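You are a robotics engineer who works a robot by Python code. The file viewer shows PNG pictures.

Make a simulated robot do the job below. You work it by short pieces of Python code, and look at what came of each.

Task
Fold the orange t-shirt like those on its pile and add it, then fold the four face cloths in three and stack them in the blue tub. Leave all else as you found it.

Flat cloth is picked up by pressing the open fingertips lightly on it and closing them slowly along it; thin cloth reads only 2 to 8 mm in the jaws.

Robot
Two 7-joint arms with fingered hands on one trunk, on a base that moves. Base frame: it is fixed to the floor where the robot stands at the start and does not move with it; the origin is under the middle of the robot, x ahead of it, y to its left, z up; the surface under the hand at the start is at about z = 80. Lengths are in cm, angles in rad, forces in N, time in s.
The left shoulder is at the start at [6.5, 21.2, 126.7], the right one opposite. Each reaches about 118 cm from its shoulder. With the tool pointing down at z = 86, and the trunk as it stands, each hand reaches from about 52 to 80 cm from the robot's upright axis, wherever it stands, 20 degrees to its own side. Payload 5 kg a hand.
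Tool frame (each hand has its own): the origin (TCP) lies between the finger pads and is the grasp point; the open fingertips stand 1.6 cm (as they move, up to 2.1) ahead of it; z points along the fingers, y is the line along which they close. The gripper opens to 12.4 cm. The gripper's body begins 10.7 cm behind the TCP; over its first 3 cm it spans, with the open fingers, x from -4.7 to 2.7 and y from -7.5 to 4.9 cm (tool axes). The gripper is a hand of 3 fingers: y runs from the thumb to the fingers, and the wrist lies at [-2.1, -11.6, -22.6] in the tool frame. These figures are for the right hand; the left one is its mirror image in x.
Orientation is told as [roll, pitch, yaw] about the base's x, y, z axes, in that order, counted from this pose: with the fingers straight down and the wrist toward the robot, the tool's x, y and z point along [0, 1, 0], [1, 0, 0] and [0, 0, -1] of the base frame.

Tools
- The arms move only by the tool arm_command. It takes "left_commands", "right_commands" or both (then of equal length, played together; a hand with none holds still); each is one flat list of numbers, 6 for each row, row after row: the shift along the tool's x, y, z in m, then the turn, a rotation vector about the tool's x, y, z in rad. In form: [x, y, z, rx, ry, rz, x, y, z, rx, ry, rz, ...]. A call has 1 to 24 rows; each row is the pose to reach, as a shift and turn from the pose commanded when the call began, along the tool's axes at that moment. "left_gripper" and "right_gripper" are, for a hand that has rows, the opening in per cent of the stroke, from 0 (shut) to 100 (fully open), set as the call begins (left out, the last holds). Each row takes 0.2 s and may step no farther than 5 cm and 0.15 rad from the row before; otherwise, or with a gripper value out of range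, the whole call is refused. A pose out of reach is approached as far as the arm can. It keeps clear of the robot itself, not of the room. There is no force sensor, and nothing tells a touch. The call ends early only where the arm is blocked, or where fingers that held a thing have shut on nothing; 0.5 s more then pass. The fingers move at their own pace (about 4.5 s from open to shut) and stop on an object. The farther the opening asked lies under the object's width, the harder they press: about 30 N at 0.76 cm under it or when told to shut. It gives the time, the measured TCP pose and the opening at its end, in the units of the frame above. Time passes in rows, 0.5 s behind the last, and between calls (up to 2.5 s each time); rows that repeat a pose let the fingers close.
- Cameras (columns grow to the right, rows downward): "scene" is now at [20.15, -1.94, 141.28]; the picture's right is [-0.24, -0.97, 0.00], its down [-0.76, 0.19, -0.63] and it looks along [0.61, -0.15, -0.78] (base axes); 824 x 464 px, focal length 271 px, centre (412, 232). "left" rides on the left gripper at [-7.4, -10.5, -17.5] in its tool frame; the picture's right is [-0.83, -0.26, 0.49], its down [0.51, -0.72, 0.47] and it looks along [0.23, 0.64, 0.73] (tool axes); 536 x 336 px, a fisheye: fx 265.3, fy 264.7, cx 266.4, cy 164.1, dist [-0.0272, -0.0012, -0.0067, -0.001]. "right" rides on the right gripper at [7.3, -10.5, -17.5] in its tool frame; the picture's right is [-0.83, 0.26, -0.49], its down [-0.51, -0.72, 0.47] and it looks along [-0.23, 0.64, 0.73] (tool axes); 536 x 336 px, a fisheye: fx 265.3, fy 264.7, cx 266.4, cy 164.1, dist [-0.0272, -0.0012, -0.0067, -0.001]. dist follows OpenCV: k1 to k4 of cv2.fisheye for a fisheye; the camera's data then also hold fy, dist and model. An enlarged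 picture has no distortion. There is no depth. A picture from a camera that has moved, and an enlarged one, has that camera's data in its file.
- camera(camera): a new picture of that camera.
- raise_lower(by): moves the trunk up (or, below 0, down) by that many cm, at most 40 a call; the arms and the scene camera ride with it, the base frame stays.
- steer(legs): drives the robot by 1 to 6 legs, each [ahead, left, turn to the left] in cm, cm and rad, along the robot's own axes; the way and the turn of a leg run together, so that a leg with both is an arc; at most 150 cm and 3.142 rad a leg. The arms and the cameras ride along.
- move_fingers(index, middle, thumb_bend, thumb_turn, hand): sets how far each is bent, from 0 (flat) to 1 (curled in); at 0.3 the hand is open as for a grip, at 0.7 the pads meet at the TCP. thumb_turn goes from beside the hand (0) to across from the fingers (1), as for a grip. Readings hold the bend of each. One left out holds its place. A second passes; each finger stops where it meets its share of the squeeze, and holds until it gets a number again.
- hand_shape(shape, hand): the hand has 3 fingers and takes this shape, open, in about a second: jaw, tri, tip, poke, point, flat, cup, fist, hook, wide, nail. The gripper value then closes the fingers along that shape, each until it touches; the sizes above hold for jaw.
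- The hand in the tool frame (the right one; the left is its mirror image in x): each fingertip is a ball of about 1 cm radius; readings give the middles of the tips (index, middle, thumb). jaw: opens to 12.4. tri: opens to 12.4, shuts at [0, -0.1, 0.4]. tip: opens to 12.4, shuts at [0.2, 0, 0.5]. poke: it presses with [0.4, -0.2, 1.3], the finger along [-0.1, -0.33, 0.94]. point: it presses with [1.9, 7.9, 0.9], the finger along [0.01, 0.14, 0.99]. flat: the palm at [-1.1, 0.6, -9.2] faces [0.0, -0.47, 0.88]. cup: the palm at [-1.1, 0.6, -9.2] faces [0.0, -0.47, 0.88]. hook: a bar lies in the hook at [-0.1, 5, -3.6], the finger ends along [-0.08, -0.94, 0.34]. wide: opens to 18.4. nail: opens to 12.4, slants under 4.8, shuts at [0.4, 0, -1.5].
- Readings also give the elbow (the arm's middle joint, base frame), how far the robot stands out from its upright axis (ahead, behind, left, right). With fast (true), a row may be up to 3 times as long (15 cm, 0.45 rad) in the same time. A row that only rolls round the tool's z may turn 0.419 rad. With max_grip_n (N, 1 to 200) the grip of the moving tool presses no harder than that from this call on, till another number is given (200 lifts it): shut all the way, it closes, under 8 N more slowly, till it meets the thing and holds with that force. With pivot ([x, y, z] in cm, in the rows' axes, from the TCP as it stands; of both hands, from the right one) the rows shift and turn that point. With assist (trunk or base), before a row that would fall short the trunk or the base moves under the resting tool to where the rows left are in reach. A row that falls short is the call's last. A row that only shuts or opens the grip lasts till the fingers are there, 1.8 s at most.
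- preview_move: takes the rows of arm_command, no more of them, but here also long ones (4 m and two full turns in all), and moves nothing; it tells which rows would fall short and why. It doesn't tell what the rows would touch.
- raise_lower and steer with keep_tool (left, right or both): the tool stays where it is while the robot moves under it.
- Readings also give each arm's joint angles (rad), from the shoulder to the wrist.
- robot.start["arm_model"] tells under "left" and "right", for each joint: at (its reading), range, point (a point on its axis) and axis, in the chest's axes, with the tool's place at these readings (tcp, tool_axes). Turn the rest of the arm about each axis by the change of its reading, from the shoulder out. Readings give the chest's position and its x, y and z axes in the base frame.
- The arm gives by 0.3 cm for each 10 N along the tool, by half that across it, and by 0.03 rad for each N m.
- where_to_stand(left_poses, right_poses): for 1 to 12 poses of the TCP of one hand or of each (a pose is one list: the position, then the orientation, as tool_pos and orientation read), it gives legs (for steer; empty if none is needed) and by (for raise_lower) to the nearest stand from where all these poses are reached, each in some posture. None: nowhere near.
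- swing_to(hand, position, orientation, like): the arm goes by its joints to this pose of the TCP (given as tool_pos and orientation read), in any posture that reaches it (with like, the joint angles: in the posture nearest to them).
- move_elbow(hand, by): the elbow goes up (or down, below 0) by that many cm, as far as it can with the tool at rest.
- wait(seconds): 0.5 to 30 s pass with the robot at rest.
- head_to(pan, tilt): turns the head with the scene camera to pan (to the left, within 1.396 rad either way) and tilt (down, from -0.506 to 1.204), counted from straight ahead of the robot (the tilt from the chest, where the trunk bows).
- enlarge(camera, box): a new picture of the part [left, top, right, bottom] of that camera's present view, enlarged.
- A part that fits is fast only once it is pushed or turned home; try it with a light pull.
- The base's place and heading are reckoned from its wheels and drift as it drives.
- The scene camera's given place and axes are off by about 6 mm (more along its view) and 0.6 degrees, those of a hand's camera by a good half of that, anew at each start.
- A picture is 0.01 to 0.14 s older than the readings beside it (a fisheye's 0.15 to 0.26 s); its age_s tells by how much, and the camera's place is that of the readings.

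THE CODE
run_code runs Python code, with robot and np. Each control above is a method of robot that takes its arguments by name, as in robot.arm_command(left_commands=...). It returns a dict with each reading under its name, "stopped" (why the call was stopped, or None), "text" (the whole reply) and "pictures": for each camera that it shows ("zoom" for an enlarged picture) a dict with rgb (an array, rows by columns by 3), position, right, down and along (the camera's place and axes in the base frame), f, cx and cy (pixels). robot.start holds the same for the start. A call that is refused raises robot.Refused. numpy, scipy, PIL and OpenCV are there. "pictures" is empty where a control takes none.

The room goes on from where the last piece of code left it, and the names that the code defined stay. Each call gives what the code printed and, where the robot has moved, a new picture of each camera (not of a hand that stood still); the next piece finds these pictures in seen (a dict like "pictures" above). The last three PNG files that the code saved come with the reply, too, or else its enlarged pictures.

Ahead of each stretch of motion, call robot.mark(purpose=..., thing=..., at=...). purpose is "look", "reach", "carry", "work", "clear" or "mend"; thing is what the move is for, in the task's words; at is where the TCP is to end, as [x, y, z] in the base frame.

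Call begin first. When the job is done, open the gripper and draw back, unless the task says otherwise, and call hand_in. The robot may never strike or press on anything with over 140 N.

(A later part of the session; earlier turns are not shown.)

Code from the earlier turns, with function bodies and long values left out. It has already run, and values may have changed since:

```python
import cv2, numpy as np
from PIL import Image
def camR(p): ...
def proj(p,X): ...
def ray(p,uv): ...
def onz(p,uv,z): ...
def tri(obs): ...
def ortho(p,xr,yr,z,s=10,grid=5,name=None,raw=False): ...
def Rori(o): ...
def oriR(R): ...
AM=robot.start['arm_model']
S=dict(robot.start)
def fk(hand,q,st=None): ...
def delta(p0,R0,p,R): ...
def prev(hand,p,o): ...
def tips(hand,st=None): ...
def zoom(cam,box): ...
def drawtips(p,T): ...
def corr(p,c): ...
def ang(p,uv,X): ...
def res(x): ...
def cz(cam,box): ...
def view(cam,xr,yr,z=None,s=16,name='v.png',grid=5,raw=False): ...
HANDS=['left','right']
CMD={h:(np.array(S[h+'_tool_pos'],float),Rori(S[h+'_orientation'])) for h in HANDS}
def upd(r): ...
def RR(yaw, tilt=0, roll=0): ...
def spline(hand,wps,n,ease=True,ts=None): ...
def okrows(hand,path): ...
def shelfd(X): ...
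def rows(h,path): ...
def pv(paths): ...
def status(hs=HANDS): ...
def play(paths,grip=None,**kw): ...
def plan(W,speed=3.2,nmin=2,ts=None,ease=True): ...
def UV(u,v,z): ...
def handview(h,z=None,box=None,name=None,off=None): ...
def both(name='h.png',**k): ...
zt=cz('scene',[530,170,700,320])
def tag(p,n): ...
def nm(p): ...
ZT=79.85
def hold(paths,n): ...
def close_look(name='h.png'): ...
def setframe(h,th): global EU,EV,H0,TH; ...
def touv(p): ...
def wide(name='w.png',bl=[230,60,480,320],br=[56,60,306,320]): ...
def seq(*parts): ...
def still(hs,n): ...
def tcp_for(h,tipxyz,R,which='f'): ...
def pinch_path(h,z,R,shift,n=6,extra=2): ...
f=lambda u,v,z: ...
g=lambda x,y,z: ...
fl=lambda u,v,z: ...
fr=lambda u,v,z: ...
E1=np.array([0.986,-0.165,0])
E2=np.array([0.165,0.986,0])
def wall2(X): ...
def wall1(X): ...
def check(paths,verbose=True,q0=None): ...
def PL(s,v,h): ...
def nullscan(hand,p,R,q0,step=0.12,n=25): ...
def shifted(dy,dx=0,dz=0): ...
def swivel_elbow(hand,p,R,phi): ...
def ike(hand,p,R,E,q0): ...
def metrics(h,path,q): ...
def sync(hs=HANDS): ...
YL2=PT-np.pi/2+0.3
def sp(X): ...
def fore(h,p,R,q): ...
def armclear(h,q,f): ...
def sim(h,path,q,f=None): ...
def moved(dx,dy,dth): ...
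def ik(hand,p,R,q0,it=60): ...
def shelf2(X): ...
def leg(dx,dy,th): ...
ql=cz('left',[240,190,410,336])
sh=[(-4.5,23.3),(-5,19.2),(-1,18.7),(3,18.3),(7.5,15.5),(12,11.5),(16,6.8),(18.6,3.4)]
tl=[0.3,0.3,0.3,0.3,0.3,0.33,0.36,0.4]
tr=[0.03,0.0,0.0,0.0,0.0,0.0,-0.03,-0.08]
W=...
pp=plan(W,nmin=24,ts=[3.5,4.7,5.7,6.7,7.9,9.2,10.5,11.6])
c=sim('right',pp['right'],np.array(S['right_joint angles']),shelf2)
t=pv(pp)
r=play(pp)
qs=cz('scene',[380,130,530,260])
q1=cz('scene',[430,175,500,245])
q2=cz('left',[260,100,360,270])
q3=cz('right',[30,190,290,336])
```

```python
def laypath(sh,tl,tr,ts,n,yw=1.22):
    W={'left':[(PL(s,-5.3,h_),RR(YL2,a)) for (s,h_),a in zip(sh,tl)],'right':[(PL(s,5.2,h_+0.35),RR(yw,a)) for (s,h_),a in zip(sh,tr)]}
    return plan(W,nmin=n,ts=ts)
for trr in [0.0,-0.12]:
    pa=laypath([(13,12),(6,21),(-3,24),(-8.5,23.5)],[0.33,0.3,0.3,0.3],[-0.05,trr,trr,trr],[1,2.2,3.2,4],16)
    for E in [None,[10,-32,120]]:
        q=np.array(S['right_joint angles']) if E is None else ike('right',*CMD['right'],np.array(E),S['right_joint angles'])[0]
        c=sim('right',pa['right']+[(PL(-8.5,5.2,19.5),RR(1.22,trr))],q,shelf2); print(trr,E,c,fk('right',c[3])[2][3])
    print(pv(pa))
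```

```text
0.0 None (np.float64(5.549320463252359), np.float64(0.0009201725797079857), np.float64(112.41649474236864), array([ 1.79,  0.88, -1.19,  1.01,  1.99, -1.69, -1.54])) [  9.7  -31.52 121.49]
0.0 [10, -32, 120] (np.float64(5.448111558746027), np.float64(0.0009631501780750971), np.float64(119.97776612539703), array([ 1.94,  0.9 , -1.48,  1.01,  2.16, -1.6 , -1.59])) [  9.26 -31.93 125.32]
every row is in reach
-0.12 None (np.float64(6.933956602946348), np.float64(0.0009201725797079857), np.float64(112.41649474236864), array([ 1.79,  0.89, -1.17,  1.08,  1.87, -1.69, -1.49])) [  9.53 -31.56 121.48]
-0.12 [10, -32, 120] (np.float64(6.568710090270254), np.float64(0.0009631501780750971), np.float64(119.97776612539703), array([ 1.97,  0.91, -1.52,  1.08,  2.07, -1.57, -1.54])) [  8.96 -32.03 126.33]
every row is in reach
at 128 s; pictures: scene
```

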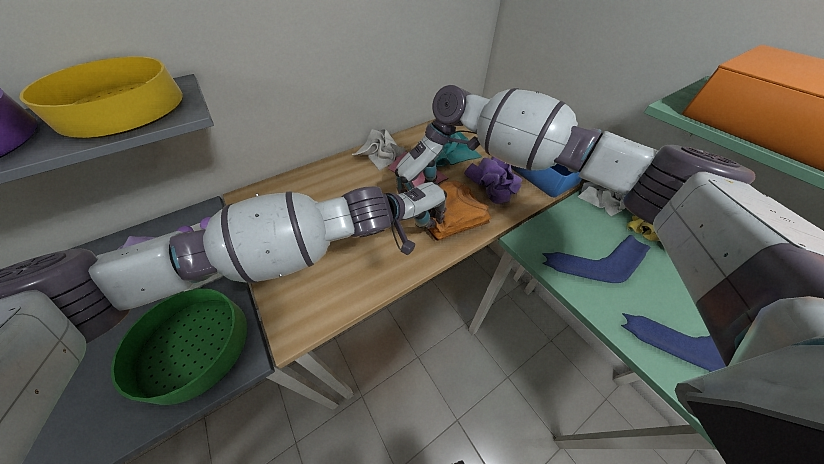

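```python
pa=laypath([(13,12),(6,21),(-3,24.5),(-8,23.5)],[0.33,0.3,0.3,0.3],[-0.08]*4,[1,2.2,3.2,4],18)
robot.mark(purpose='mend',thing='orange t-shirt',at=list(pa['left'][-1][0]))
r=play(pa); status(); print(armclear('right',S['right_joint angles'],shelf2))
qs=cz('scene',[420,110,560,245]); Image.fromarray(qs['rgb']).save('h2.png')
ql=cz('left',[240,180,420,336]); Image.fromarray(ql['rgb']).save('w.png')
```

```text
left pos [40.7, -37.31, 107.27] lag [-0.02 -0.03  0.07] rot [ 0.2 -0.5  0.3] open 0.0 elbow [55.51, 22.69, 124.51] q [ 1.94 -0.09 -1.54  1.38  0.99 -0.77  0.66]
   tips [[-0.9, 0.4, 0.47], [1.57, 0.49, 0.5], [0.14, -1.33, 0.27]] z [106.94 106.93 106.62] bend [0.7, 0.71, 0.68, 1.0]
right pos [50.93, -39.83, 107.55] lag [ 0.03 -0.01 -0.  ] rot [-0.3 -0.2  0. ] open 0.0 elbow [10.0, -31.49, 122.1] q [ 1.81  0.87 -1.1   1.07  1.88 -1.76 -1.45]
   tips [[0.85, 0.32, 0.44], [-1.56, 0.46, 0.5], [0.06, -1.74, 0.39]] z [107.08 107.02 107.29] bend [0.7, 0.71, 0.67, 1.0]
6.915503453614909
at 133 s; pictures: scene, right, left, h2.png, w.png
```

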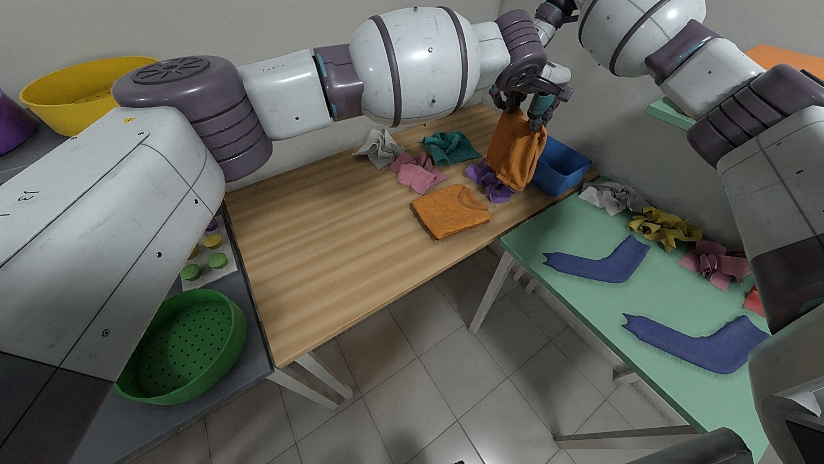

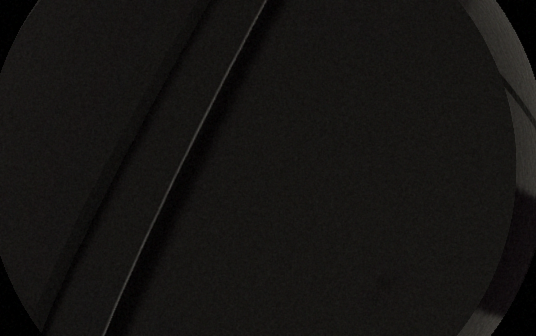

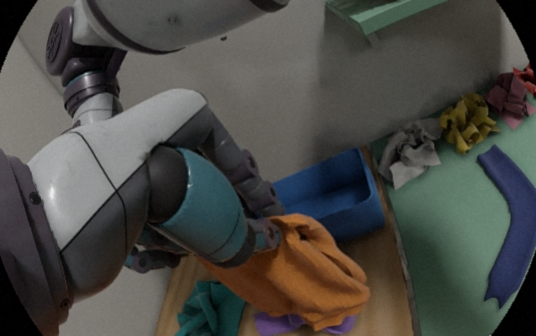

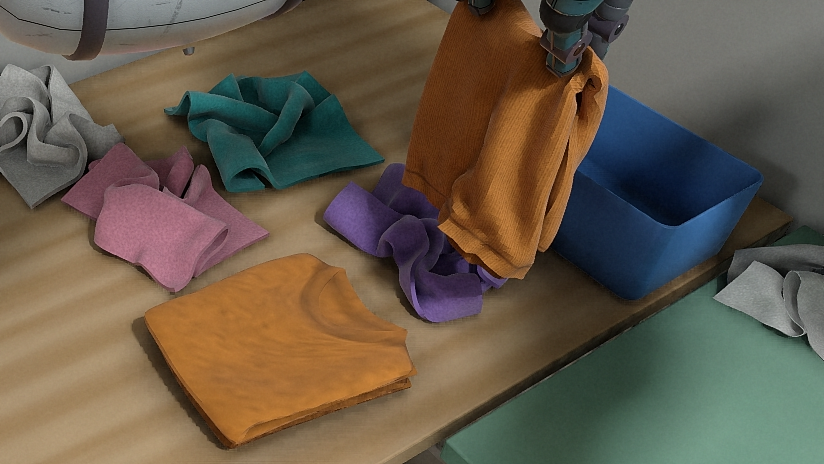

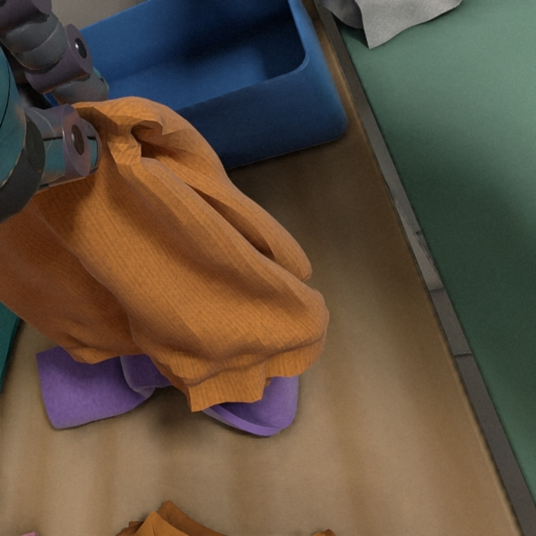

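```python
for k,o in {'shoulderN':[(qs,(543,251)),(ql,(308,280))],'hemSeam':[(qs,(439,227)),(ql,(192,411))],'hemN':[(qs,(522,279)),(ql,(315,364))],'pileTipF':[(qs,(344,269)),(ql,(154,512))],'purpleC':[(qs,(324,215)),(ql,(54,429))]}.items():
    X,e=tri(o); print(k,X,e,sp(X),[sp(onz(o[0][0],o[0][1],z)) for z in (86,88,90)])
```

```text
shoulderN [ 37.05 -35.73  93.23] [0.31, 0.31] [-7.39 -9.23  9.53] [array([-15.24,  -3.91,   2.3 ]), array([-13.02,  -5.31,   4.3 ]), array([-10.8 ,  -6.71,   6.3 ])]
hemSeam [ 44.29 -32.61  92.52] [0.57, 0.57] [-2.61 -2.96  8.82] [array([-9.05,  3.04,  2.3 ]), array([-7.05,  1.39,  4.3 ]), array([-5.06, -0.25,  6.3 ])]
hemN [ 37.64 -33.37  91.71] [0.42, 0.42] [-4.96 -9.23  8.01] [array([-11.02,  -5.82,   2.3 ]), array([-8.96, -7.15,  4.3 ]), array([-6.89, -8.48,  6.3 ])]
pileTipF [ 51.44 -31.87  83.29] [0.77, 0.77] [-0.16  3.79 -0.41] [array([2.04, 2.48, 2.3 ]), array([3.64, 0.85, 4.3 ]), array([ 5.24, -0.78,  6.3 ])]
purpleC [ 58.67 -37.61  81.92] [0.76, 0.76] [-3.97 12.2  -1.78] [array([-0.64,  9.36,  2.3 ]), array([1.06, 7.49, 4.3 ]), array([2.76, 5.62, 6.3 ])]
at 133 s; pictures: none, as the robot has not moved
```

```python
pa=laypath([(-7.5,19),(-4,16.0),(0,15.3),(4,14.6)],[0.3]*4,[-0.08]*4,[1,2,3,4],14)
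print(sim('right',pa['right'],np.array(S['right_joint angles']),shelf2)[0])
robot.mark(purpose='carry',thing='orange t-shirt',at=list(PL(17.4,-5.3,3.4)))
r=play(pa); status()
qs=cz('scene',[420,140,540,245]); Image.fromarray(qs['rgb']).save('h2.png')
ql=cz('left',[240,160,420,336]); Image.fromarray(ql['rgb']).save('w.png')
```

```text
6.045198065159044
left pos [43.61, -25.65, 98.31] lag [-0.02 -0.02  0.01] rot [-0.2 -0.3  0.3] open 0.0 elbow [60.99, 33.4, 118.61] q [ 1.83  0.16 -1.6   1.69  0.78 -0.75  0.79]
   tips [[-0.9, 0.4, 0.47], [1.57, 0.49, 0.5], [0.14, -1.33, 0.27]] z [97.98 97.98 97.66] bend [0.7, 0.71, 0.68, 1.0]
right pos [53.76, -28.18, 98.66] lag [-0.05  0.    0.01] rot [-0.1 -0.3  0.2] open 0.0 elbow [8.8, -31.11, 117.27] q [ 1.66  0.88 -1.12  1.36  1.86 -1.53 -1.27]
   tips [[0.85, 0.32, 0.44], [-1.56, 0.46, 0.5], [0.06, -1.74, 0.39]] z [98.19 98.13 98.41] bend [0.7, 0.71, 0.67, 1.0]
at 136 s; pictures: scene, right, left, h2.png, w.png
```

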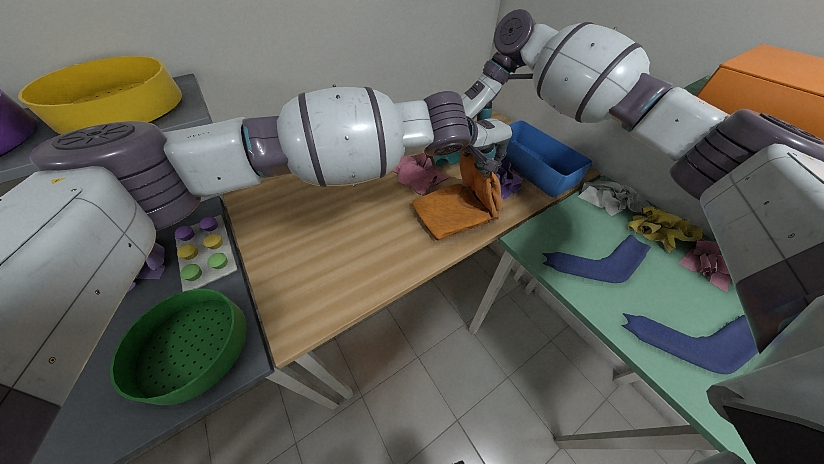

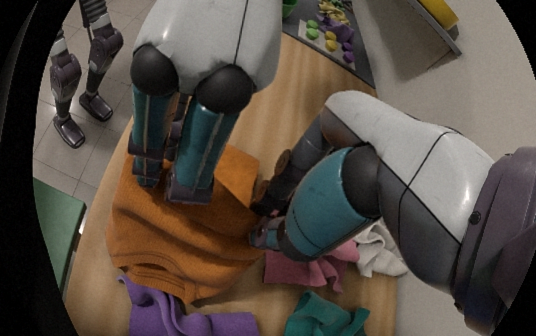

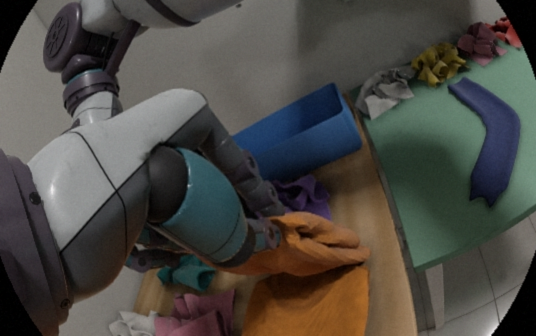

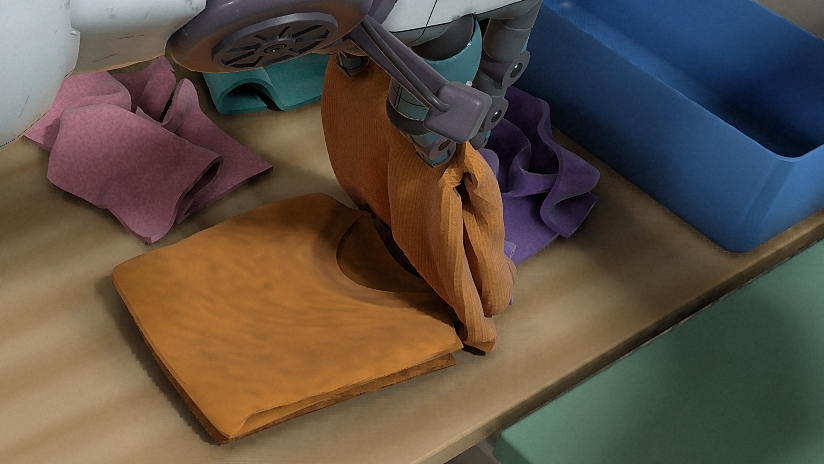

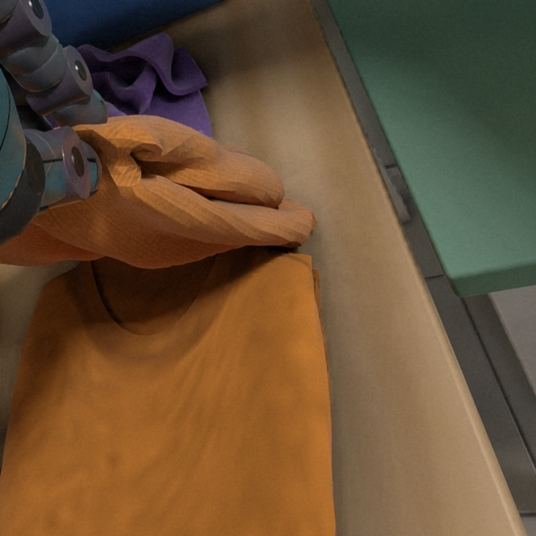

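```python
pa=laypath([(8,14.3),(12,11.5),(15.8,7.2),(18.4,3.4)],[0.3,0.33,0.36,0.4],[-0.08]*4,[1,2.1,3.3,4.4],14)
r=play(pa); status()
q1=cz('scene',[400,160,510,245]); Image.fromarray(q1['rgb']).save('h2.png')
q2=cz('left',[260,100,360,270]); q3=cz('right',[30,190,290,336])
Image.fromarray(np.hstack([q2['rgb'],q3['rgb']])).save('w.png')
ortho(q1,(36,68),(-40,-2),85,s=22,grid=2,name='v2.png');
```

```text
left pos [47.11, -11.67, 87.16] lag [-0.01 -0.01  0.06] rot [-0.  -0.2 -0.1] open 0.0 elbow [61.8, 49.69, 108.7] q [ 1.58  0.48 -1.61  1.92  0.43 -0.61  0.85]
   tips [[-0.9, 0.4, 0.47], [1.57, 0.49, 0.5], [0.14, -1.33, 0.27]] z [86.88 86.89 86.39] bend [0.7, 0.71, 0.68, 1.0]
right pos [57.27, -14.18, 87.55] lag [-0.04  0.03  0.1 ] rot [-0.1 -0.2  0.2] open 0.0 elbow [11.82, -28.69, 111.8] q [ 1.54  0.78 -1.21  1.52  1.75 -1.3  -1.11]
   tips [[0.85, 0.32, 0.44], [-1.56, 0.46, 0.5], [0.06, -1.74, 0.39]] z [87.08 87.02 87.3 ] bend [0.7, 0.71, 0.67, 1.0]
at 140 s; pictures: scene, right, left, h2.png, w.png, v2.png
```

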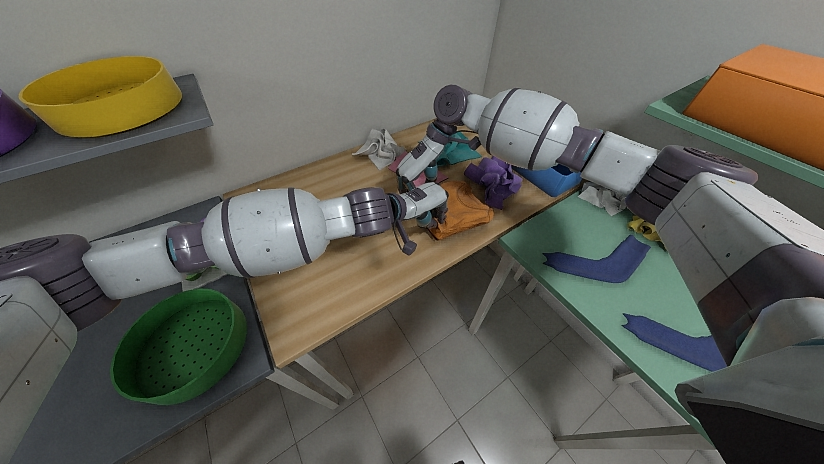

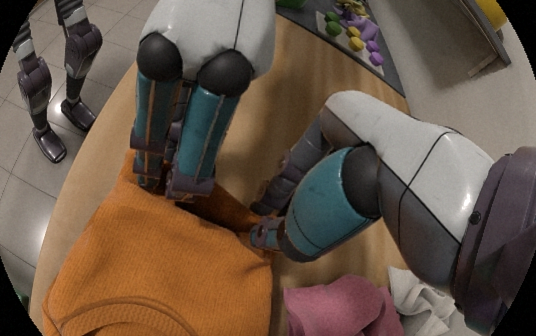

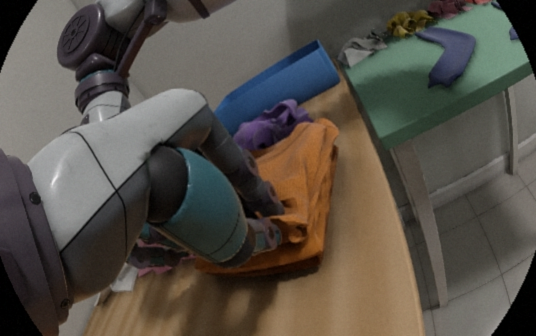

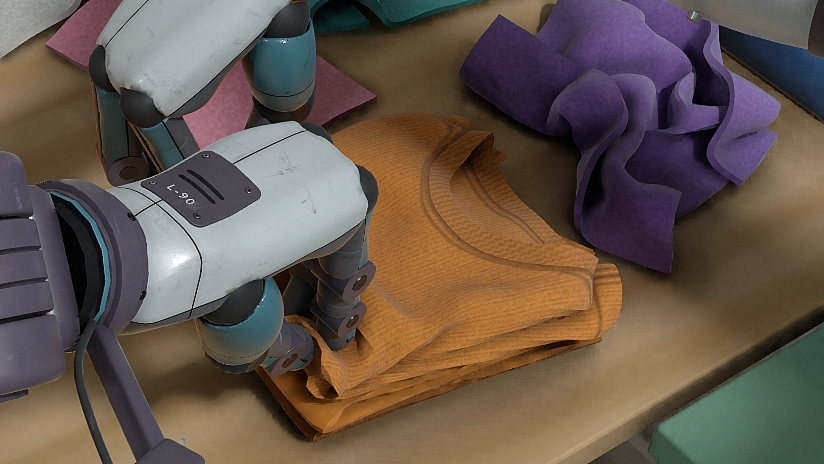

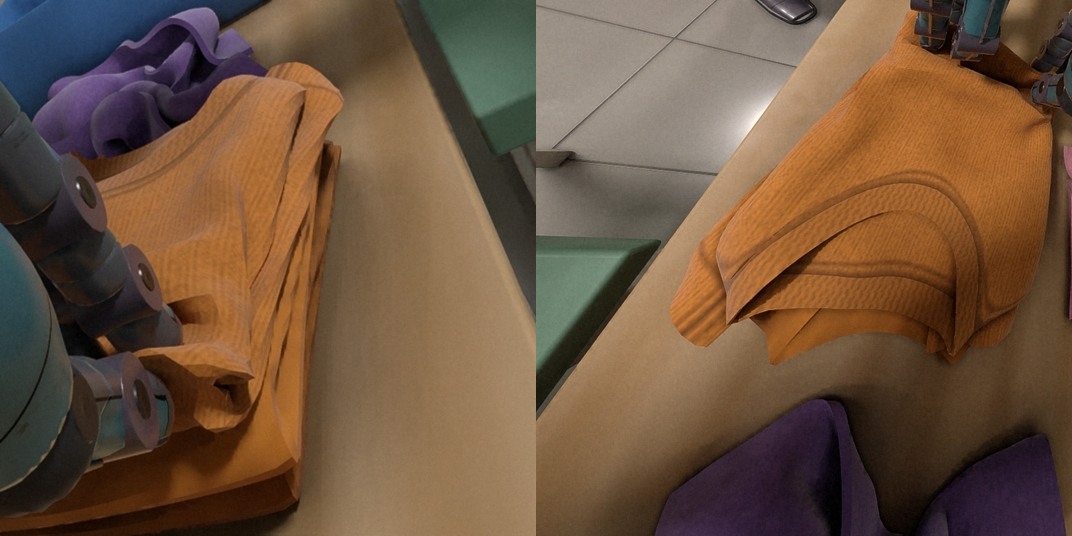

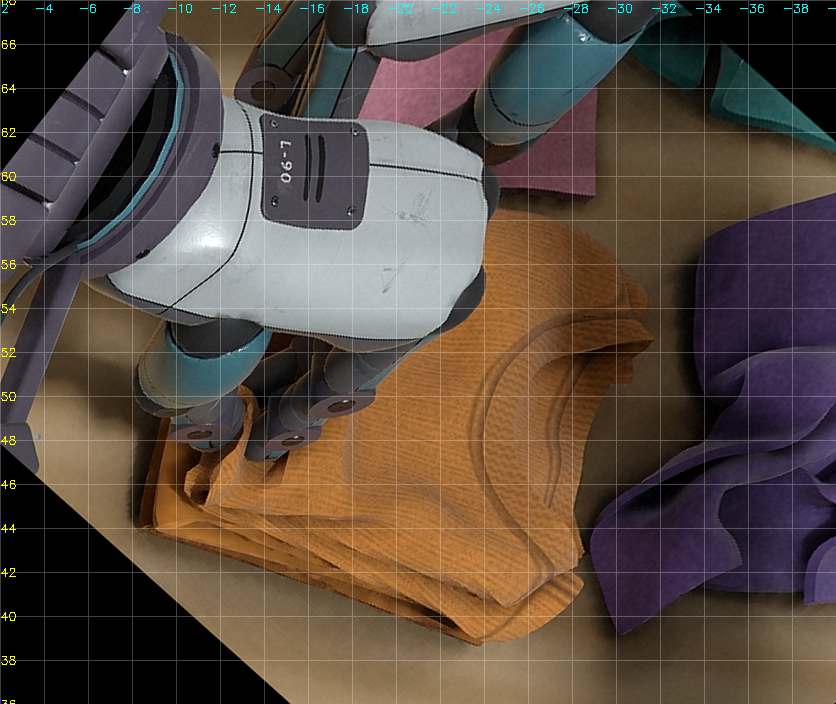

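```python
W={'left':[(PL(19.6,-5.3,3.3),RR(YL2,0.38)),(PL(21,-5.3,5.5),RR(YL2,0.3)),(PL(25,-4,10),RR(-1.3,0.25)),([58,14,96],RR(-0.8,0.15))],
   'right':[(PL(19.6,5.2,3.7),RR(1.22,-0.08)),(PL(20.8,5.3,5.8),RR(1.22,-0.05)),(PL(23,8,10),RR(1.0,0.0)),([70,-8,96],RR(0.35,0.1))]}
pp=plan(W,nmin=16,ts=[1.6,2.5,3.4,6]); check(pp); t=pv(pp); print(t); assert 'every row' in t
robot.mark(purpose='clear',thing='orange t-shirt',at=[58,14,96])
r=play(pp,grip={'left':24,'right':24}); status()
q1=cz('scene',[400,160,510,245]); Image.fromarray(q1['rgb']).save('h2.png')
ortho(q1,(36,68),(-40,-2),85.5,s=22,grid=2,name='v2.png');
```

```text
left ikerr 0.001 elbow z>108.7 shelfL 21.9 shelfR 56.2 wall 40.0 margin j4 0.16 q [ 1.7   0.91 -1.51  2.35  0.57 -1.26  1.25] elbow [ 61.38  68.71 117.45] wrist [ 49.21  26.12 116.57]
right ikerr 0.001 elbow z>111.7 shelfL 34.4 shelfR 11.1 wall 24.6 margin j6 0.46 q [ 1.61  0.71 -1.22  1.65  1.26 -0.93  0.04] elbow [ 15.64 -27.82 113.5 ] wrist [ 57.8  -14.73 117.28]
arm gap 3.8
every row is in reach
left pos [58.02, 13.95, 96.06] lag [ 0.02 -0.05  0.06] rot [-0.2  0.1  0.4] open 2.99 elbow [61.4, 68.81, 117.7] q [ 1.7   0.91 -1.52  2.35  0.57 -1.25  1.25]
   tips [[-0.81, 2.39, 0.5], [1.46, 2.49, 0.48], [-0.03, -2.61, 0.41]] z [95.93 95.97 95.26] bend [0.6, 0.6, 0.6, 1.0]
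right pos [69.98, -7.94, 96.05] lag [-0.02  0.06  0.05] rot [-0.1  0.2  0.1] open 3.07 elbow [15.62, -27.8, 113.41] q [ 1.61  0.71 -1.22  1.65  1.26 -0.93  0.04]
   tips [[0.84, 2.36, 0.54], [-1.63, 2.48, 0.48], [-0.01, -2.65, 0.42]] z [95.75 95.82 95.36] bend [0.61, 0.61, 0.6, 1.0]
at 144 s; pictures: scene, right, left, h2.png, v2.png
```

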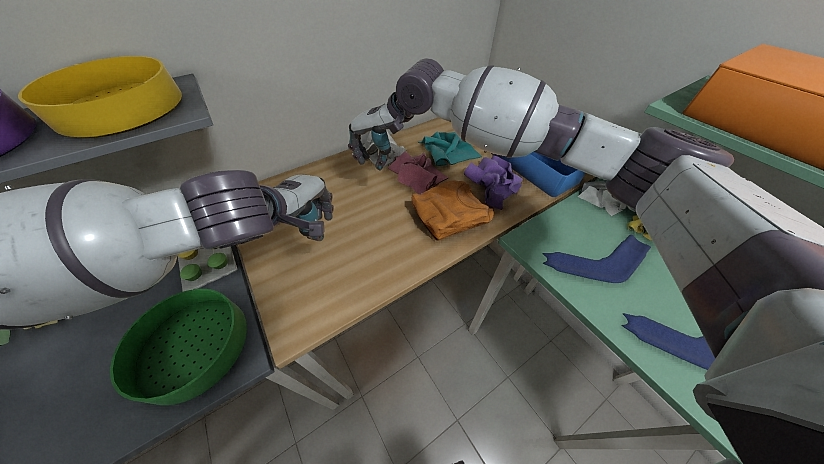

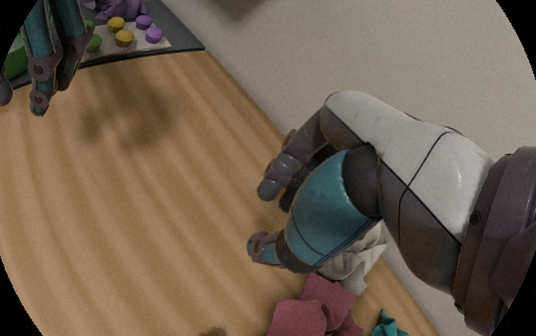

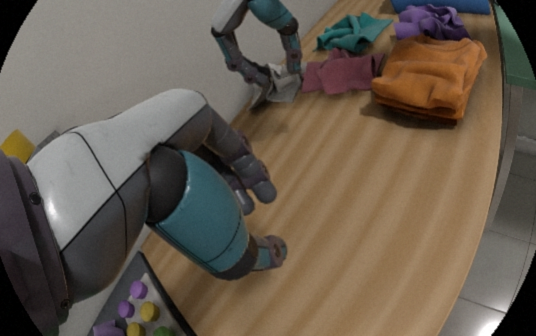

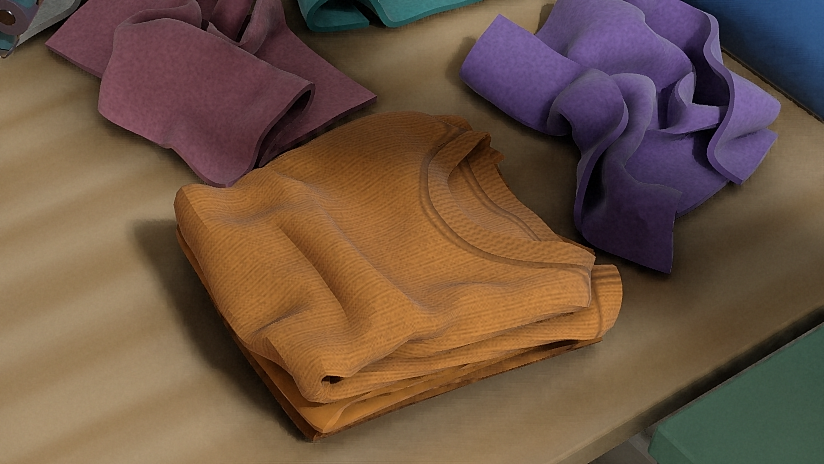

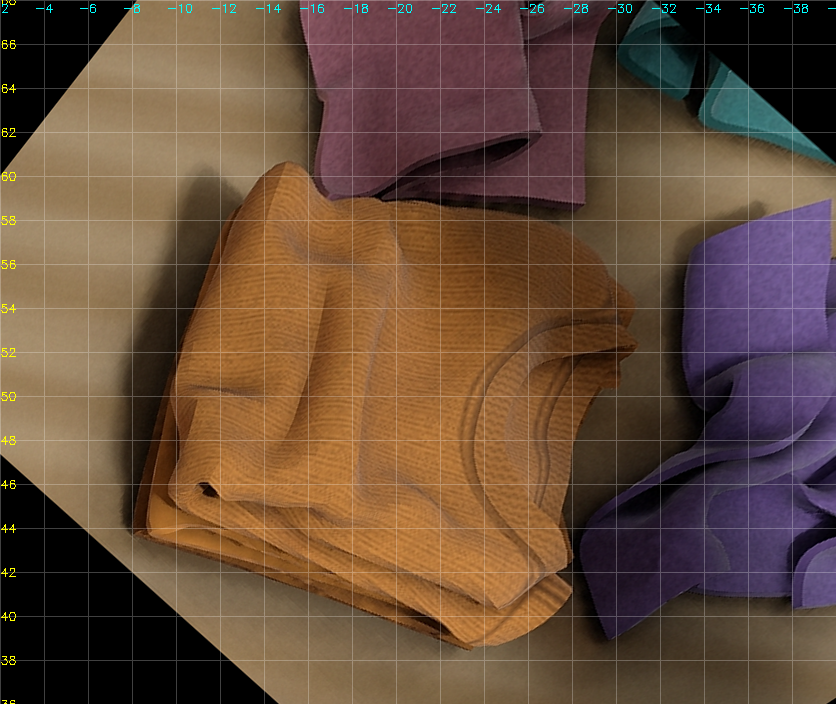

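```python
qt=cz('scene',[480,110,610,205]); Image.fromarray(qt['rgb']).save('h2.png')
for z in [88,90,92]:
    print(z,[onz(zt,uv,z)[:2] for uv in [(246,77),(385,69),(611,362)]],onz(qs,(795,157),z)[:2])
print('bottom',onz(zt,(207,149),ZT),onz(qs,(745,252),ZT),onz(zt,(545,405),ZT))
qc=cz('scene',[345,120,530,215]); Image.fromarray(qc['rgb']).save('h.png')
ql=cz('left',[240,0,480,130]); Image.fromarray(ql['rgb']).resize((1072,1072),Image.BICUBIC).save('w.png')
```

```text
88 [array([ 63.24, -57.64]), array([ 61.13, -70.89]), array([ 31.4 , -66.28])] [ 33.51 -53.92]
90 [array([ 61.59, -55.58]), array([ 59.56, -68.34]), array([ 30.93, -63.91])] [ 32.91 -50.99]
92 [array([ 59.94, -53.53]), array([ 57.99, -65.79]), array([ 30.47, -61.53])] [ 32.31 -48.06]
bottom [ 61.83 -56.42  79.85] [ 33.02 -52.99  79.85] [ 31.47 -67.75  79.85]
at 144 s; pictures: h2.png, h.png, w.png
```

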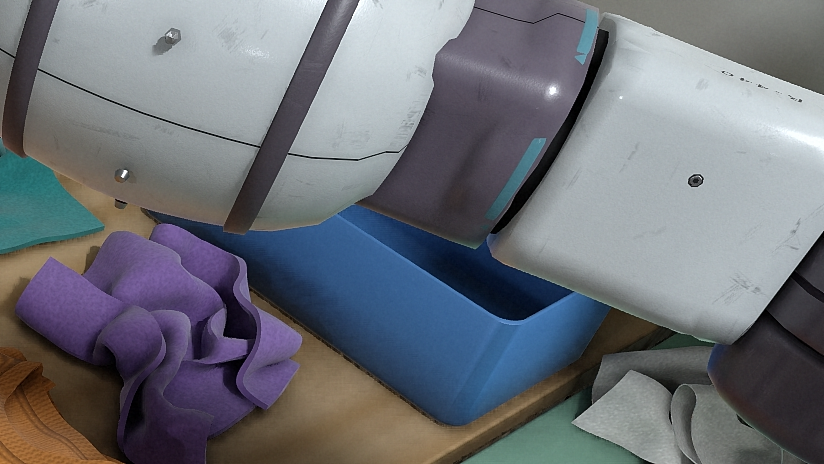

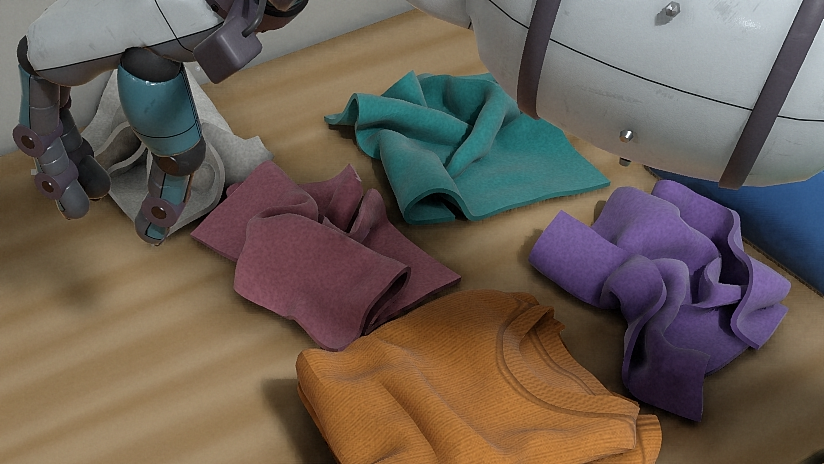

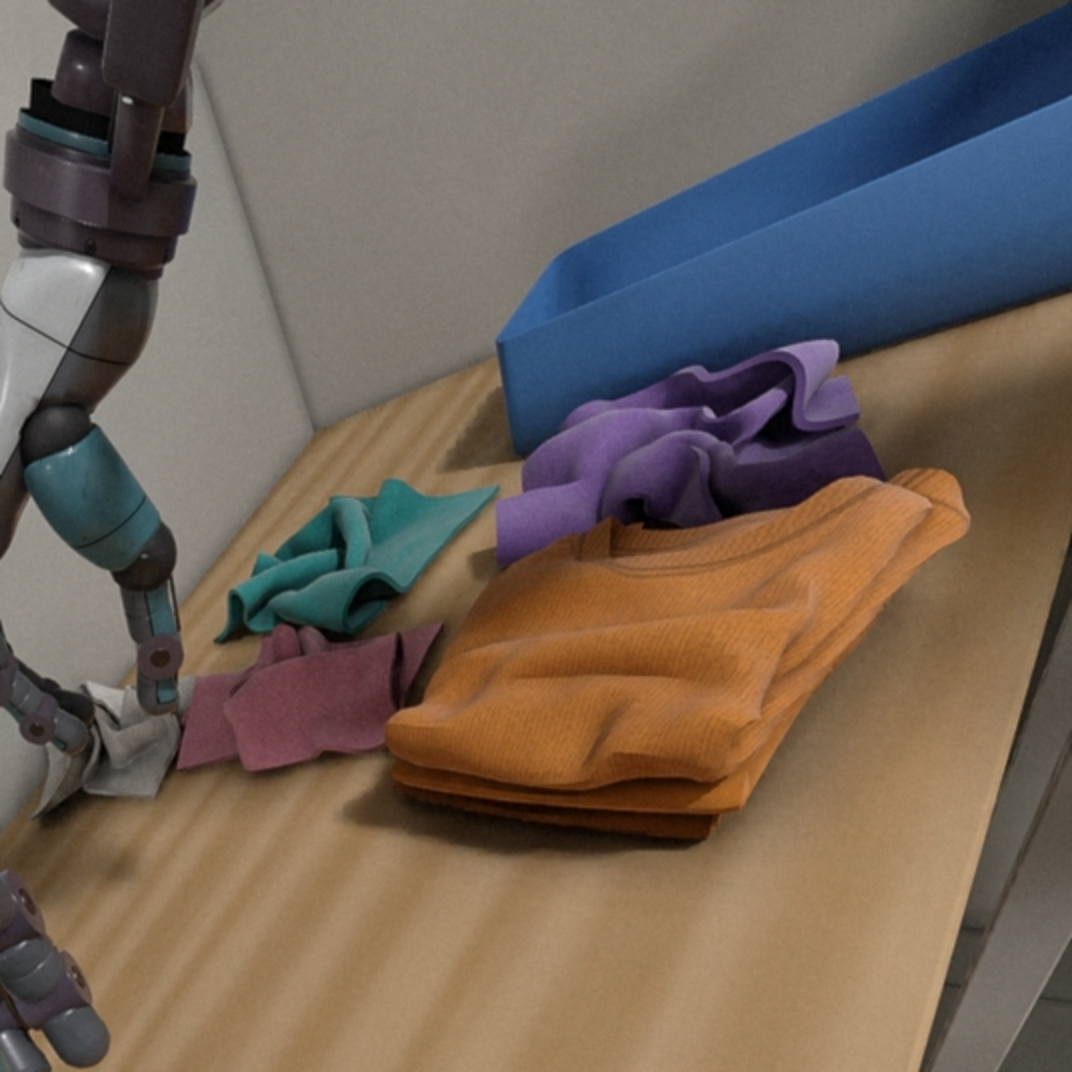

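```python
TC=np.array([46.6,-60.2]); TA=-0.154; T1=np.array([np.cos(TA),np.sin(TA)]);T2=np.array([-np.sin(TA),np.cos(TA)])
def TB(a,b,z): return np.r_[TC+a*T1+b*T2,z]
SREAL=dict(S); BP=np.array(S['robot x, y, heading']); CH0=list(S['chest position']); AX0=np.array(S['chest axes'])
def at_stand(x,y,th,dz=0):
    moved(x-BP[0],y-BP[1],th-BP[2]); S['chest position'][2]+=dz
def restore(): S['chest position']=SREAL['chest position']; S['chest axes']=SREAL['chest axes']
def tabled(X):
    # height over the tables (wood/dark in front, green at right)
    d1=(X-np.array([45.7,36,0]))@E1; d2=-(X-np.array([36,-24,0]))@E2
    return min(np.hypot(max(0,-d1),max(0,X[2]-80)),np.hypot(max(0,-d2),max(0,X[2]-81.5)))
def env(X): return min(shelf2(X),shelfd(X),tabled(X))
def best(h,p,R,phis=(-0.3,0,0.3,0.6,0.9,1.2)):
    out=[]
    for phi in phis:
        q,e,E=ike(h,p,R,swivel_elbow(h,p,R,phi),np.array([1,.4,-.4,1.8,0.3,-1.3,0.]))
        if e<0.3: out.append((round(armclear(h,q,env),1),phi))
    return max(out) if out else None
def WP(c,psi,a,b,z): return np.r_[np.array(c)+a*np.array([np.cos(psi),np.sin(psi)])+b*np.array([-np.sin(psi),np.cos(psi)]),z]
import time
t0=time.time()
for st in [(10,12,-0.75),(5,15,-0.6),(12,8,-0.9),(8,8,-0.6)]:
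    at_stand(*st); print(st)
    YT=TA-np.pi/2
    print('  tub L',[best('left',TB(10,0,z),RR(YT+0.2,-0.05)) for z in(97,83)],'R',[best('right',TB(-10,0,z),RR(YT,-0.05)) for z in(97,83)])
    c=(66,7);psi=-0.3
    print('  work L',[best('left',WP(c,psi,a,11,z),RR(psi,t)) for a,z,t in[(-12,82,0),(12,82,0),(12,108,0.4)]],'R',[best('right',WP(c,psi,a,-11,z),RR(psi,t)) for a,z,t in[(-12,82,0),(12,82,0),(12,108,0.4)]])
restore(); print(time.time()-t0)
```

```text
(10, 12, -0.75)
  tub L [(np.float64(25.9), 1.2), (np.float64(17.6), 1.2)] R [None, (np.float64(-0.7), -0.3)]
  work L [None, (np.float64(8.3), 1.2), None] R [(np.float64(13.1), -0.3), (np.float64(8.3), 1.2), (np.float64(11.4), 0.9)]
(5, 15, -0.6)
  tub L [(np.float64(26.5), 1.2), None] R [(np.float64(6.4), -0.3), (np.float64(-0.1), -0.3)]
  work L [None, (np.float64(8.3), 1.2), (np.float64(16.8), 1.2)] R [(np.float64(13.2), -0.3), (np.float64(9.0), 1.2), (np.float64(11.5), 0.9)]
(12, 8, -0.9)
  tub L [(np.float64(23.8), 1.2), (np.float64(16.9), 1.2)] R [None, (np.float64(-1.4), -0.3)]
  work L [None, (np.float64(8.3), 1.2), None] R [(np.float64(12.6), -0.3), (np.float64(8.0), 1.2), (np.float64(11.0), 0.9)]
(8, 8, -0.6)
  tub L [(np.float64(27.1), 1.2), (np.float64(17.7), 1.2)] R [None, (np.float64(-2.2), -0.3)]
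  work L [None, (np.float64(8.3), 1.2), (np.float64(16.8), 1.2)] R [(np.float64(9.8), -0.3), (np.float64(7.4), 0.9), (np.float64(10.4), 0.9)]
9.558384418487549
at 144 s; pictures: none, as the robot has not moved
```

```python
def scan(h,p,R,phis=(-0.6,-0.3,0,0.3,0.6)):
    out=[]
    for phi in phis:
        q,e,E=ike(h,p,R,swivel_elbow(h,p,R,phi),np.array([1,.2,-.2,1.8,0.,-1.3,1.2]))
        if e<0.3: out.append((float(round(min(armclear(h,q,shelf2),armclear(h,q,tabled)),1)),float(round(armclear(h,q,shelf2),1)),float(round(armclear(h,q,tabled),1)),E.round().tolist(),q.round(1).tolist()))
    return max(out) if out else None
for st in [(5,18,-0.6,0),(5,18,-0.6,8),(12,22,-0.8,0),(12,22,-0.8,8),(14,26,-1.0,5)]:
    at_stand(*st); print(st)
    for yw,tl_ in [(-1.72,0),(-1.72,0.2),(-1.45,0.1)]:
        print('  ',yw,tl_,[scan('right',TB(-9.5,0,z),RR(yw,tl_)) for z in(96,84)])
    print('  L',[best('left',TB(10,0,z),RR(YT+0.2,0.0),phis=(0.6,1.2,1.6)) for z in(96,84)])
restore()
```

```text
(5, 18, -0.6, 0)
   -1.72 0 [(6.6, 6.6, 7.5, [32.0, -11.0, 93.0], [1.1, -0.3, 0.6, 1.9, -0.9, -1.6, 0.2]), (6.9, 7.0, 6.9, [28.0, -7.0, 89.0], [1.0, -0.3, 0.6, 1.8, -0.8, -1.4, 0.3])]
   -1.72 0.2 [(6.8, 7.9, 6.8, [30.0, -7.0, 91.0], [1.0, -0.4, 0.6, 2.0, -1.0, -1.4, 0.2]), (7.9, 9.9, 7.9, [26.0, -3.0, 88.0], [0.9, -0.4, 0.6, 1.9, -0.9, -1.2, 0.4])]
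   -1.45 0.1 [(3.5, 3.5, 6.8, [30.0, -9.0, 92.0], [1.1, -0.3, 0.6, 2.0, -0.7, -1.5, -0.1]), (5.1, 5.1, 7.7, [26.0, -5.0, 88.0], [0.9, -0.3, 0.7, 1.9, -0.6, -1.3, 0.0])]
  L [None, None]
(5, 18, -0.6, 8)
   -1.72 0 [(6.6, 6.6, 13.4, [29.0, -8.0, 98.0], [1.0, -0.3, 0.6, 1.9, -0.9, -1.5, 0.2]), (7.0, 7.0, 12.4, [25.0, -6.0, 95.0], [0.9, -0.3, 0.7, 1.7, -0.8, -1.3, 0.4])]
   -1.72 0.2 [(7.9, 7.9, 13.2, [27.0, -4.0, 97.0], [0.9, -0.4, 0.6, 1.9, -0.9, -1.3, 0.3]), (9.9, 9.9, 10.7, [24.0, -2.0, 94.0], [0.8, -0.4, 0.6, 1.8, -0.9, -1.1, 0.5])]
   -1.45 0.1 [(3.5, 3.5, 13.0, [28.0, -6.0, 97.0], [1.0, -0.3, 0.7, 2.0, -0.7, -1.4, -0.0]), (5.1, 5.1, 11.6, [24.0, -4.0, 94.0], [0.8, -0.3, 0.7, 1.8, -0.6, -1.2, 0.1])]
  L [None, None]
(12, 22, -0.8, 0)
   -1.72 0 [(6.6, 6.6, 7.7, [34.0, -10.0, 94.0], [1.1, -0.4, 0.5, 1.8, -0.9, -1.6, 0.1]), (5.6, 7.0, 5.6, [31.0, -6.0, 90.0], [1.0, -0.4, 0.6, 1.8, -0.8, -1.4, 0.2])]
   -1.72 0.2 [(5.8, 7.9, 5.8, [32.0, -6.0, 91.0], [1.0, -0.4, 0.4, 1.9, -0.9, -1.4, 0.2]), (6.1, 9.9, 6.1, [28.0, -3.0, 88.0], [0.9, -0.4, 0.5, 1.8, -0.8, -1.2, 0.3])]
   -1.45 0.1 [(3.5, 3.5, 6.5, [33.0, -9.0, 93.0], [1.1, -0.4, 0.5, 1.9, -0.7, -1.5, -0.1]), (5.1, 5.1, 5.7, [29.0, -5.0, 89.0], [0.9, -0.4, 0.6, 1.8, -0.6, -1.3, -0.1])]
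  L [(np.float64(27.4), 1.6), (np.float64(19.1), 1.6)]
(12, 22, -0.8, 8)
   -1.72 0 [(6.6, 6.6, 13.2, [32.0, -7.0, 99.0], [1.0, -0.4, 0.6, 1.8, -0.8, -1.5, 0.2]), (7.0, 7.0, 11.9, [28.0, -5.0, 96.0], [0.9, -0.4, 0.6, 1.7, -0.8, -1.3, 0.3])]
   -1.72 0.2 [(7.9, 7.9, 12.0, [30.0, -4.0, 97.0], [0.9, -0.4, 0.5, 1.9, -0.8, -1.3, 0.3]), (9.9, 9.9, 10.8, [27.0, -1.0, 94.0], [0.8, -0.4, 0.5, 1.7, -0.8, -1.1, 0.4])]
   -1.45 0.1 [(3.5, 3.5, 12.4, [31.0, -6.0, 98.0], [1.0, -0.4, 0.6, 1.9, -0.6, -1.4, -0.1]), (5.1, 5.1, 11.8, [27.0, -3.0, 95.0], [0.9, -0.4, 0.6, 1.7, -0.5, -1.1, -0.0])]
  L [(np.float64(27.4), 1.6), (np.float64(19.1), 1.6)]
(14, 26, -1.0, 5)
   -1.72 0 [(6.6, 6.6, 13.4, [30.0, -8.0, 99.0], [1.1, -0.4, 0.4, 1.6, -0.8, -1.5, 0.2]), (7.0, 7.0, 12.0, [28.0, -5.0, 96.0], [1.0, -0.4, 0.4, 1.5, -0.8, -1.3, 0.3])]
   -1.72 0.2 [(7.9, 7.9, 11.9, [28.0, -5.0, 96.0], [1.0, -0.4, 0.3, 1.7, -0.8, -1.3, 0.3]), (9.9, 9.9, 10.3, [26.0, -1.0, 93.0], [0.9, -0.4, 0.3, 1.6, -0.8, -1.1, 0.4])]
   -1.45 0.1 [(3.5, 3.5, 12.5, [29.0, -6.0, 97.0], [1.0, -0.4, 0.4, 1.7, -0.6, -1.4, -0.0]), (5.1, 5.1, 11.5, [27.0, -3.0, 94.0], [0.9, -0.4, 0.4, 1.6, -0.6, -1.2, -0.0])]
  L [(np.float64(26.6), 1.6), (np.float64(19.1), 1.6)]
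at 144 s; pictures: none, as the robot has not moved
```

```python
for h in HANDS: AM[h]['range'][1][0]=-0.19; AM[h]['range'][5]=[-1.77,1.77]
def cyc(c,psi):
    K=[]
    f=lambda a,b,z,t,s:(WP(c,psi,a,s*b,z),RR(psi-s*0.12,t))
    for a,b,z,t in [(15,11,107,0.3),(0,11,97,0.3),(-11,11,83,0.2),(3,11,84,0),(11,11,82,0),(-3,11,84,0.2),(0,10,82,0),(0,10,97,0)]:
        K.append({'left':f(a,b,z,t,1),'right':f(a,b,z,t,-1)})
    m=(np.array(c)+TC)/2+[5,0]; pm=(psi+YT)/2
    K.append({'left':(WP(m,pm,0,10,99),RR(pm,0.05)),'right':(WP(m,pm,0,-10,99),RR(pm,0.05))})
    for z in(98,84): K.append({'left':(TB(10,0,z),RR(YT+0.15,0.05)),'right':(TB(-10,0,z),RR(YT,0.05))})
    return K
def simcyc(K,h,phi):
    p,R=K[0][h]; q,e,E=ike(h,p,R,swivel_elbow(h,p,R,phi),np.array([1,.4,-.4,1.8,0.3,-1.3,0.]))
    keep=CMD[h]; out=[]
    for a,b in zip(K[:-1],K[1:]):
        CMD[h]=a[h]; path=spline(h,[b[h]],5,ease=False); c,me,ez,q=sim(h,path,q,env); out.append((c,me,q[3]))
    CMD[h]=keep; o=np.array(out)
    return 'min clear %.1f (seg %d) tub %.1f err %.3f (seg %d) q4max %.2f'%(o[:,0].min(),o[:,0].argmin(),o[-2:,0].min(),o[:,1].max(),o[:,1].argmax(),o[:,2].max()),fk(h,q)[2][3]
for st,c,psi in [((12,12,-0.75,8),(77,4),-0.5),((10,14,-0.9,8),(76,4),-0.6),((14,16,-0.9,8),(78,4),-0.6),((8,10,-0.8,5),(74,5),-0.55)]:
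    at_stand(*st); print(st,c,psi); K=cyc(c,psi)
    for h,ph in [('left',0.8),('left',1.2),('right',-0.2),('right',0.2)]: print('  ',h,ph,*simcyc(K,h,ph))
restore()
```

```text
(12, 12, -0.75, 8) (77, 4) -0.5
   left 0.8 min clear 0.1 (seg 3) tub 11.8 err 0.001 (seg 3) q4max 2.34 [ 53.14  -5.23 102.5 ]
   left 1.2 min clear 0.1 (seg 3) tub 9.4 err 0.001 (seg 7) q4max 2.34 [ 56.45  -4.82 104.63]
   right -0.2 min clear 0.3 (seg 1) tub 3.0 err 0.124 (seg 7) q4max 2.14 [ 14.52 -11.53  88.56]
   right 0.2 min clear 0.3 (seg 1) tub 3.0 err 0.124 (seg 7) q4max 2.14 [ 14.5  -11.54  88.55]
(10, 14, -0.9, 8) (76, 4) -0.6
   left 0.8 min clear 0.1 (seg 3) tub 12.8 err 0.000 (seg 8) q4max 2.29 [ 53.24  -5.25 102.16]
   left 1.2 min clear 0.1 (seg 3) tub 7.5 err 0.001 (seg 7) q4max 2.29 [ 57.05  -4.79 104.75]
   right -0.2 min clear -7.5 (seg 9) tub -7.5 err 0.001 (seg 3) q4max 1.97 [ -4.97 -50.29 120.69]
   right 0.2 min clear -7.5 (seg 9) tub -7.5 err 0.001 (seg 3) q4max 1.97 [ -4.96 -50.3  120.73]
(14, 16, -0.9, 8) (78, 4) -0.6
   left 0.8 min clear -0.6 (seg 3) tub 12.0 err 0.000 (seg 8) q4max 2.34 [ 55.25  -5.03 102.36]
   left 1.2 min clear -0.6 (seg 3) tub 5.2 err 0.001 (seg 7) q4max 2.34 [ 59.01  -4.76 104.82]
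   right -0.2 min clear -7.0 (seg 8) tub -7.0 err 0.001 (seg 3) q4max 2.02 [ -5.18 -47.86 120.63]
   right 0.2 min clear -7.0 (seg 8) tub -7.0 err 0.001 (seg 3) q4max 2.02 [ -5.18 -47.86 120.64]
(8, 10, -0.8, 5) (74, 5) -0.55
   left 0.8 min clear 0.8 (seg 3) tub 11.3 err 0.000 (seg 7) q4max 2.32 [52.91 -5.57 99.7 ]
   left 1.2 min clear 0.8 (seg 3) tub 10.1 err 0.001 (seg 7) q4max 2.32 [ 56.5   -4.95 102.33]
   right -0.2 min clear -7.8 (seg 9) tub -7.8 err 0.001 (seg 3) q4max 2.05 [ -2.48 -56.95 123.66]
   right 0.2 min clear -7.8 (seg 9) tub -7.8 err 0.001 (seg 3) q4max 2.05 [ -2.47 -56.95 123.69]
at 144 s; pictures: none, as the robot has not moved
```

```python
def scan2(h,p,R,phis):
    out=[]
    for phi in phis:
        q,e,E=ike(h,p,R,swivel_elbow(h,p,R,phi),np.array([1,.2,-.2,1.8,0.,-1.3,0.5]))
        out.append('%.0f/%.0f(%.1f)'%(armclear(h,q,shelf2),armclear(h,q,tabled),q[1]) if e<0.3 else 'x')
    return ' '.join(out)
for st in [(14,14,-0.7,6),(14,14,-1.0,6),(16,20,-0.9,6),(16,20,-1.15,6),(18,24,-1.0,6)]:
    at_stand(*st); print(st)
    for yw,tl_ in [(-1.72,0.05),(-1.9,0.05)]:
        print('  R',yw,' | '.join(scan2('right',TB(-10,0,z),RR(yw,tl_),(-0.3,0,0.3,0.6)) for z in(96,84)))
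    print('  L',' | '.join(scan2('left',TB(10,0,z),RR(YT+0.1,0.05),(0.4,0.8,1.2,1.6)) for z in(96,84)))
restore()
```

```text
(14, 14, -0.7, 6)
  R -1.72 6/4(-0.2) 6/2(-0.1) 6/2(-0.1) 6/2(-0.1) | 7/4(-0.2) 7/-0(0.0) 7/-1(0.3) 5/2(0.5)
  R -1.9 8/4(-0.2) 8/4(-0.2) 8/4(-0.2) 8/4(-0.2) | 9/4(-0.2) 9/-0(0.0) 9/-2(0.2) 9/-2(0.2)
  L 28/18(-0.2) 29/23(-0.1) 29/28(0.0) 29/30(0.0) | 28/15(-0.2) 29/17(-0.1) 29/18(-0.0) 29/18(-0.0)
(14, 14, -1.0, 6)
  R -1.72 6/3(-0.2) 5/2(-0.1) 5/2(-0.1) 5/2(-0.1) | 7/4(-0.2) 7/0(-0.0) 7/0(0.2) 4/4(0.4)
  R -1.9 x x x x | 9/4(-0.2) 9/1(-0.1) 8/0(0.1) 8/0(0.1)
  L 28/13(0.1) 29/19(0.3) 29/28(0.4) 29/30(0.5) | 29/10(0.1) 29/15(0.3) 29/18(0.4) 29/18(0.4)
(16, 20, -0.9, 6)
  R -1.72 6/7(-0.2) 5/3(0.0) 5/3(0.0) 5/3(0.0) | 7/7(-0.2) 7/3(0.0) 7/1(0.2) 5/5(0.5)
  R -1.9 8/7(-0.2) 7/5(-0.1) 7/5(-0.1) 7/5(-0.1) | 9/6(-0.2) 9/3(0.0) 8/1(0.2) 6/3(0.4)
  L 28/18(-0.1) 29/23(0.1) 29/28(0.1) 29/30(0.2) | 28/16(-0.1) 29/17(0.0) 29/18(0.1) 29/18(0.1)
(16, 20, -1.15, 6)
  R -1.72 6/6(-0.2) 5/5(-0.1) 4/5(0.0) 4/5(0.0) | 7/6(-0.2) 7/4(-0.1) 7/3(0.1) 5/7(0.3)
  R -1.9 7/6(-0.2) 6/6(-0.1) 6/6(-0.1) 6/6(-0.1) | 9/6(-0.2) 9/5(-0.1) 7/4(0.1) 5/7(0.3)
  L 28/14(0.1) 29/20(0.3) 29/28(0.5) 29/30(0.5) | 29/11(0.1) 29/16(0.3) 29/18(0.4) 29/18(0.5)
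(18, 24, -1.0, 6)
  R -1.72 6/9(-0.2) 6/5(0.0) 4/5(0.2) 4/5(0.2) | 7/8(-0.2) 7/5(0.0) 7/3(0.2) 6/6(0.4)
  R -1.9 8/9(-0.2) 7/6(-0.0) 7/6(-0.0) 7/6(-0.0) | 9/8(-0.2) 9/5(-0.0) 8/3(0.2) 6/7(0.4)
  L 28/19(-0.1) 29/24(0.1) 29/29(0.2) 29/30(0.2) | 29/16(-0.1) 29/17(0.1) 29/18(0.1) 29/18(0.1)
at 144 s; pictures: none, as the robot has not moved
```

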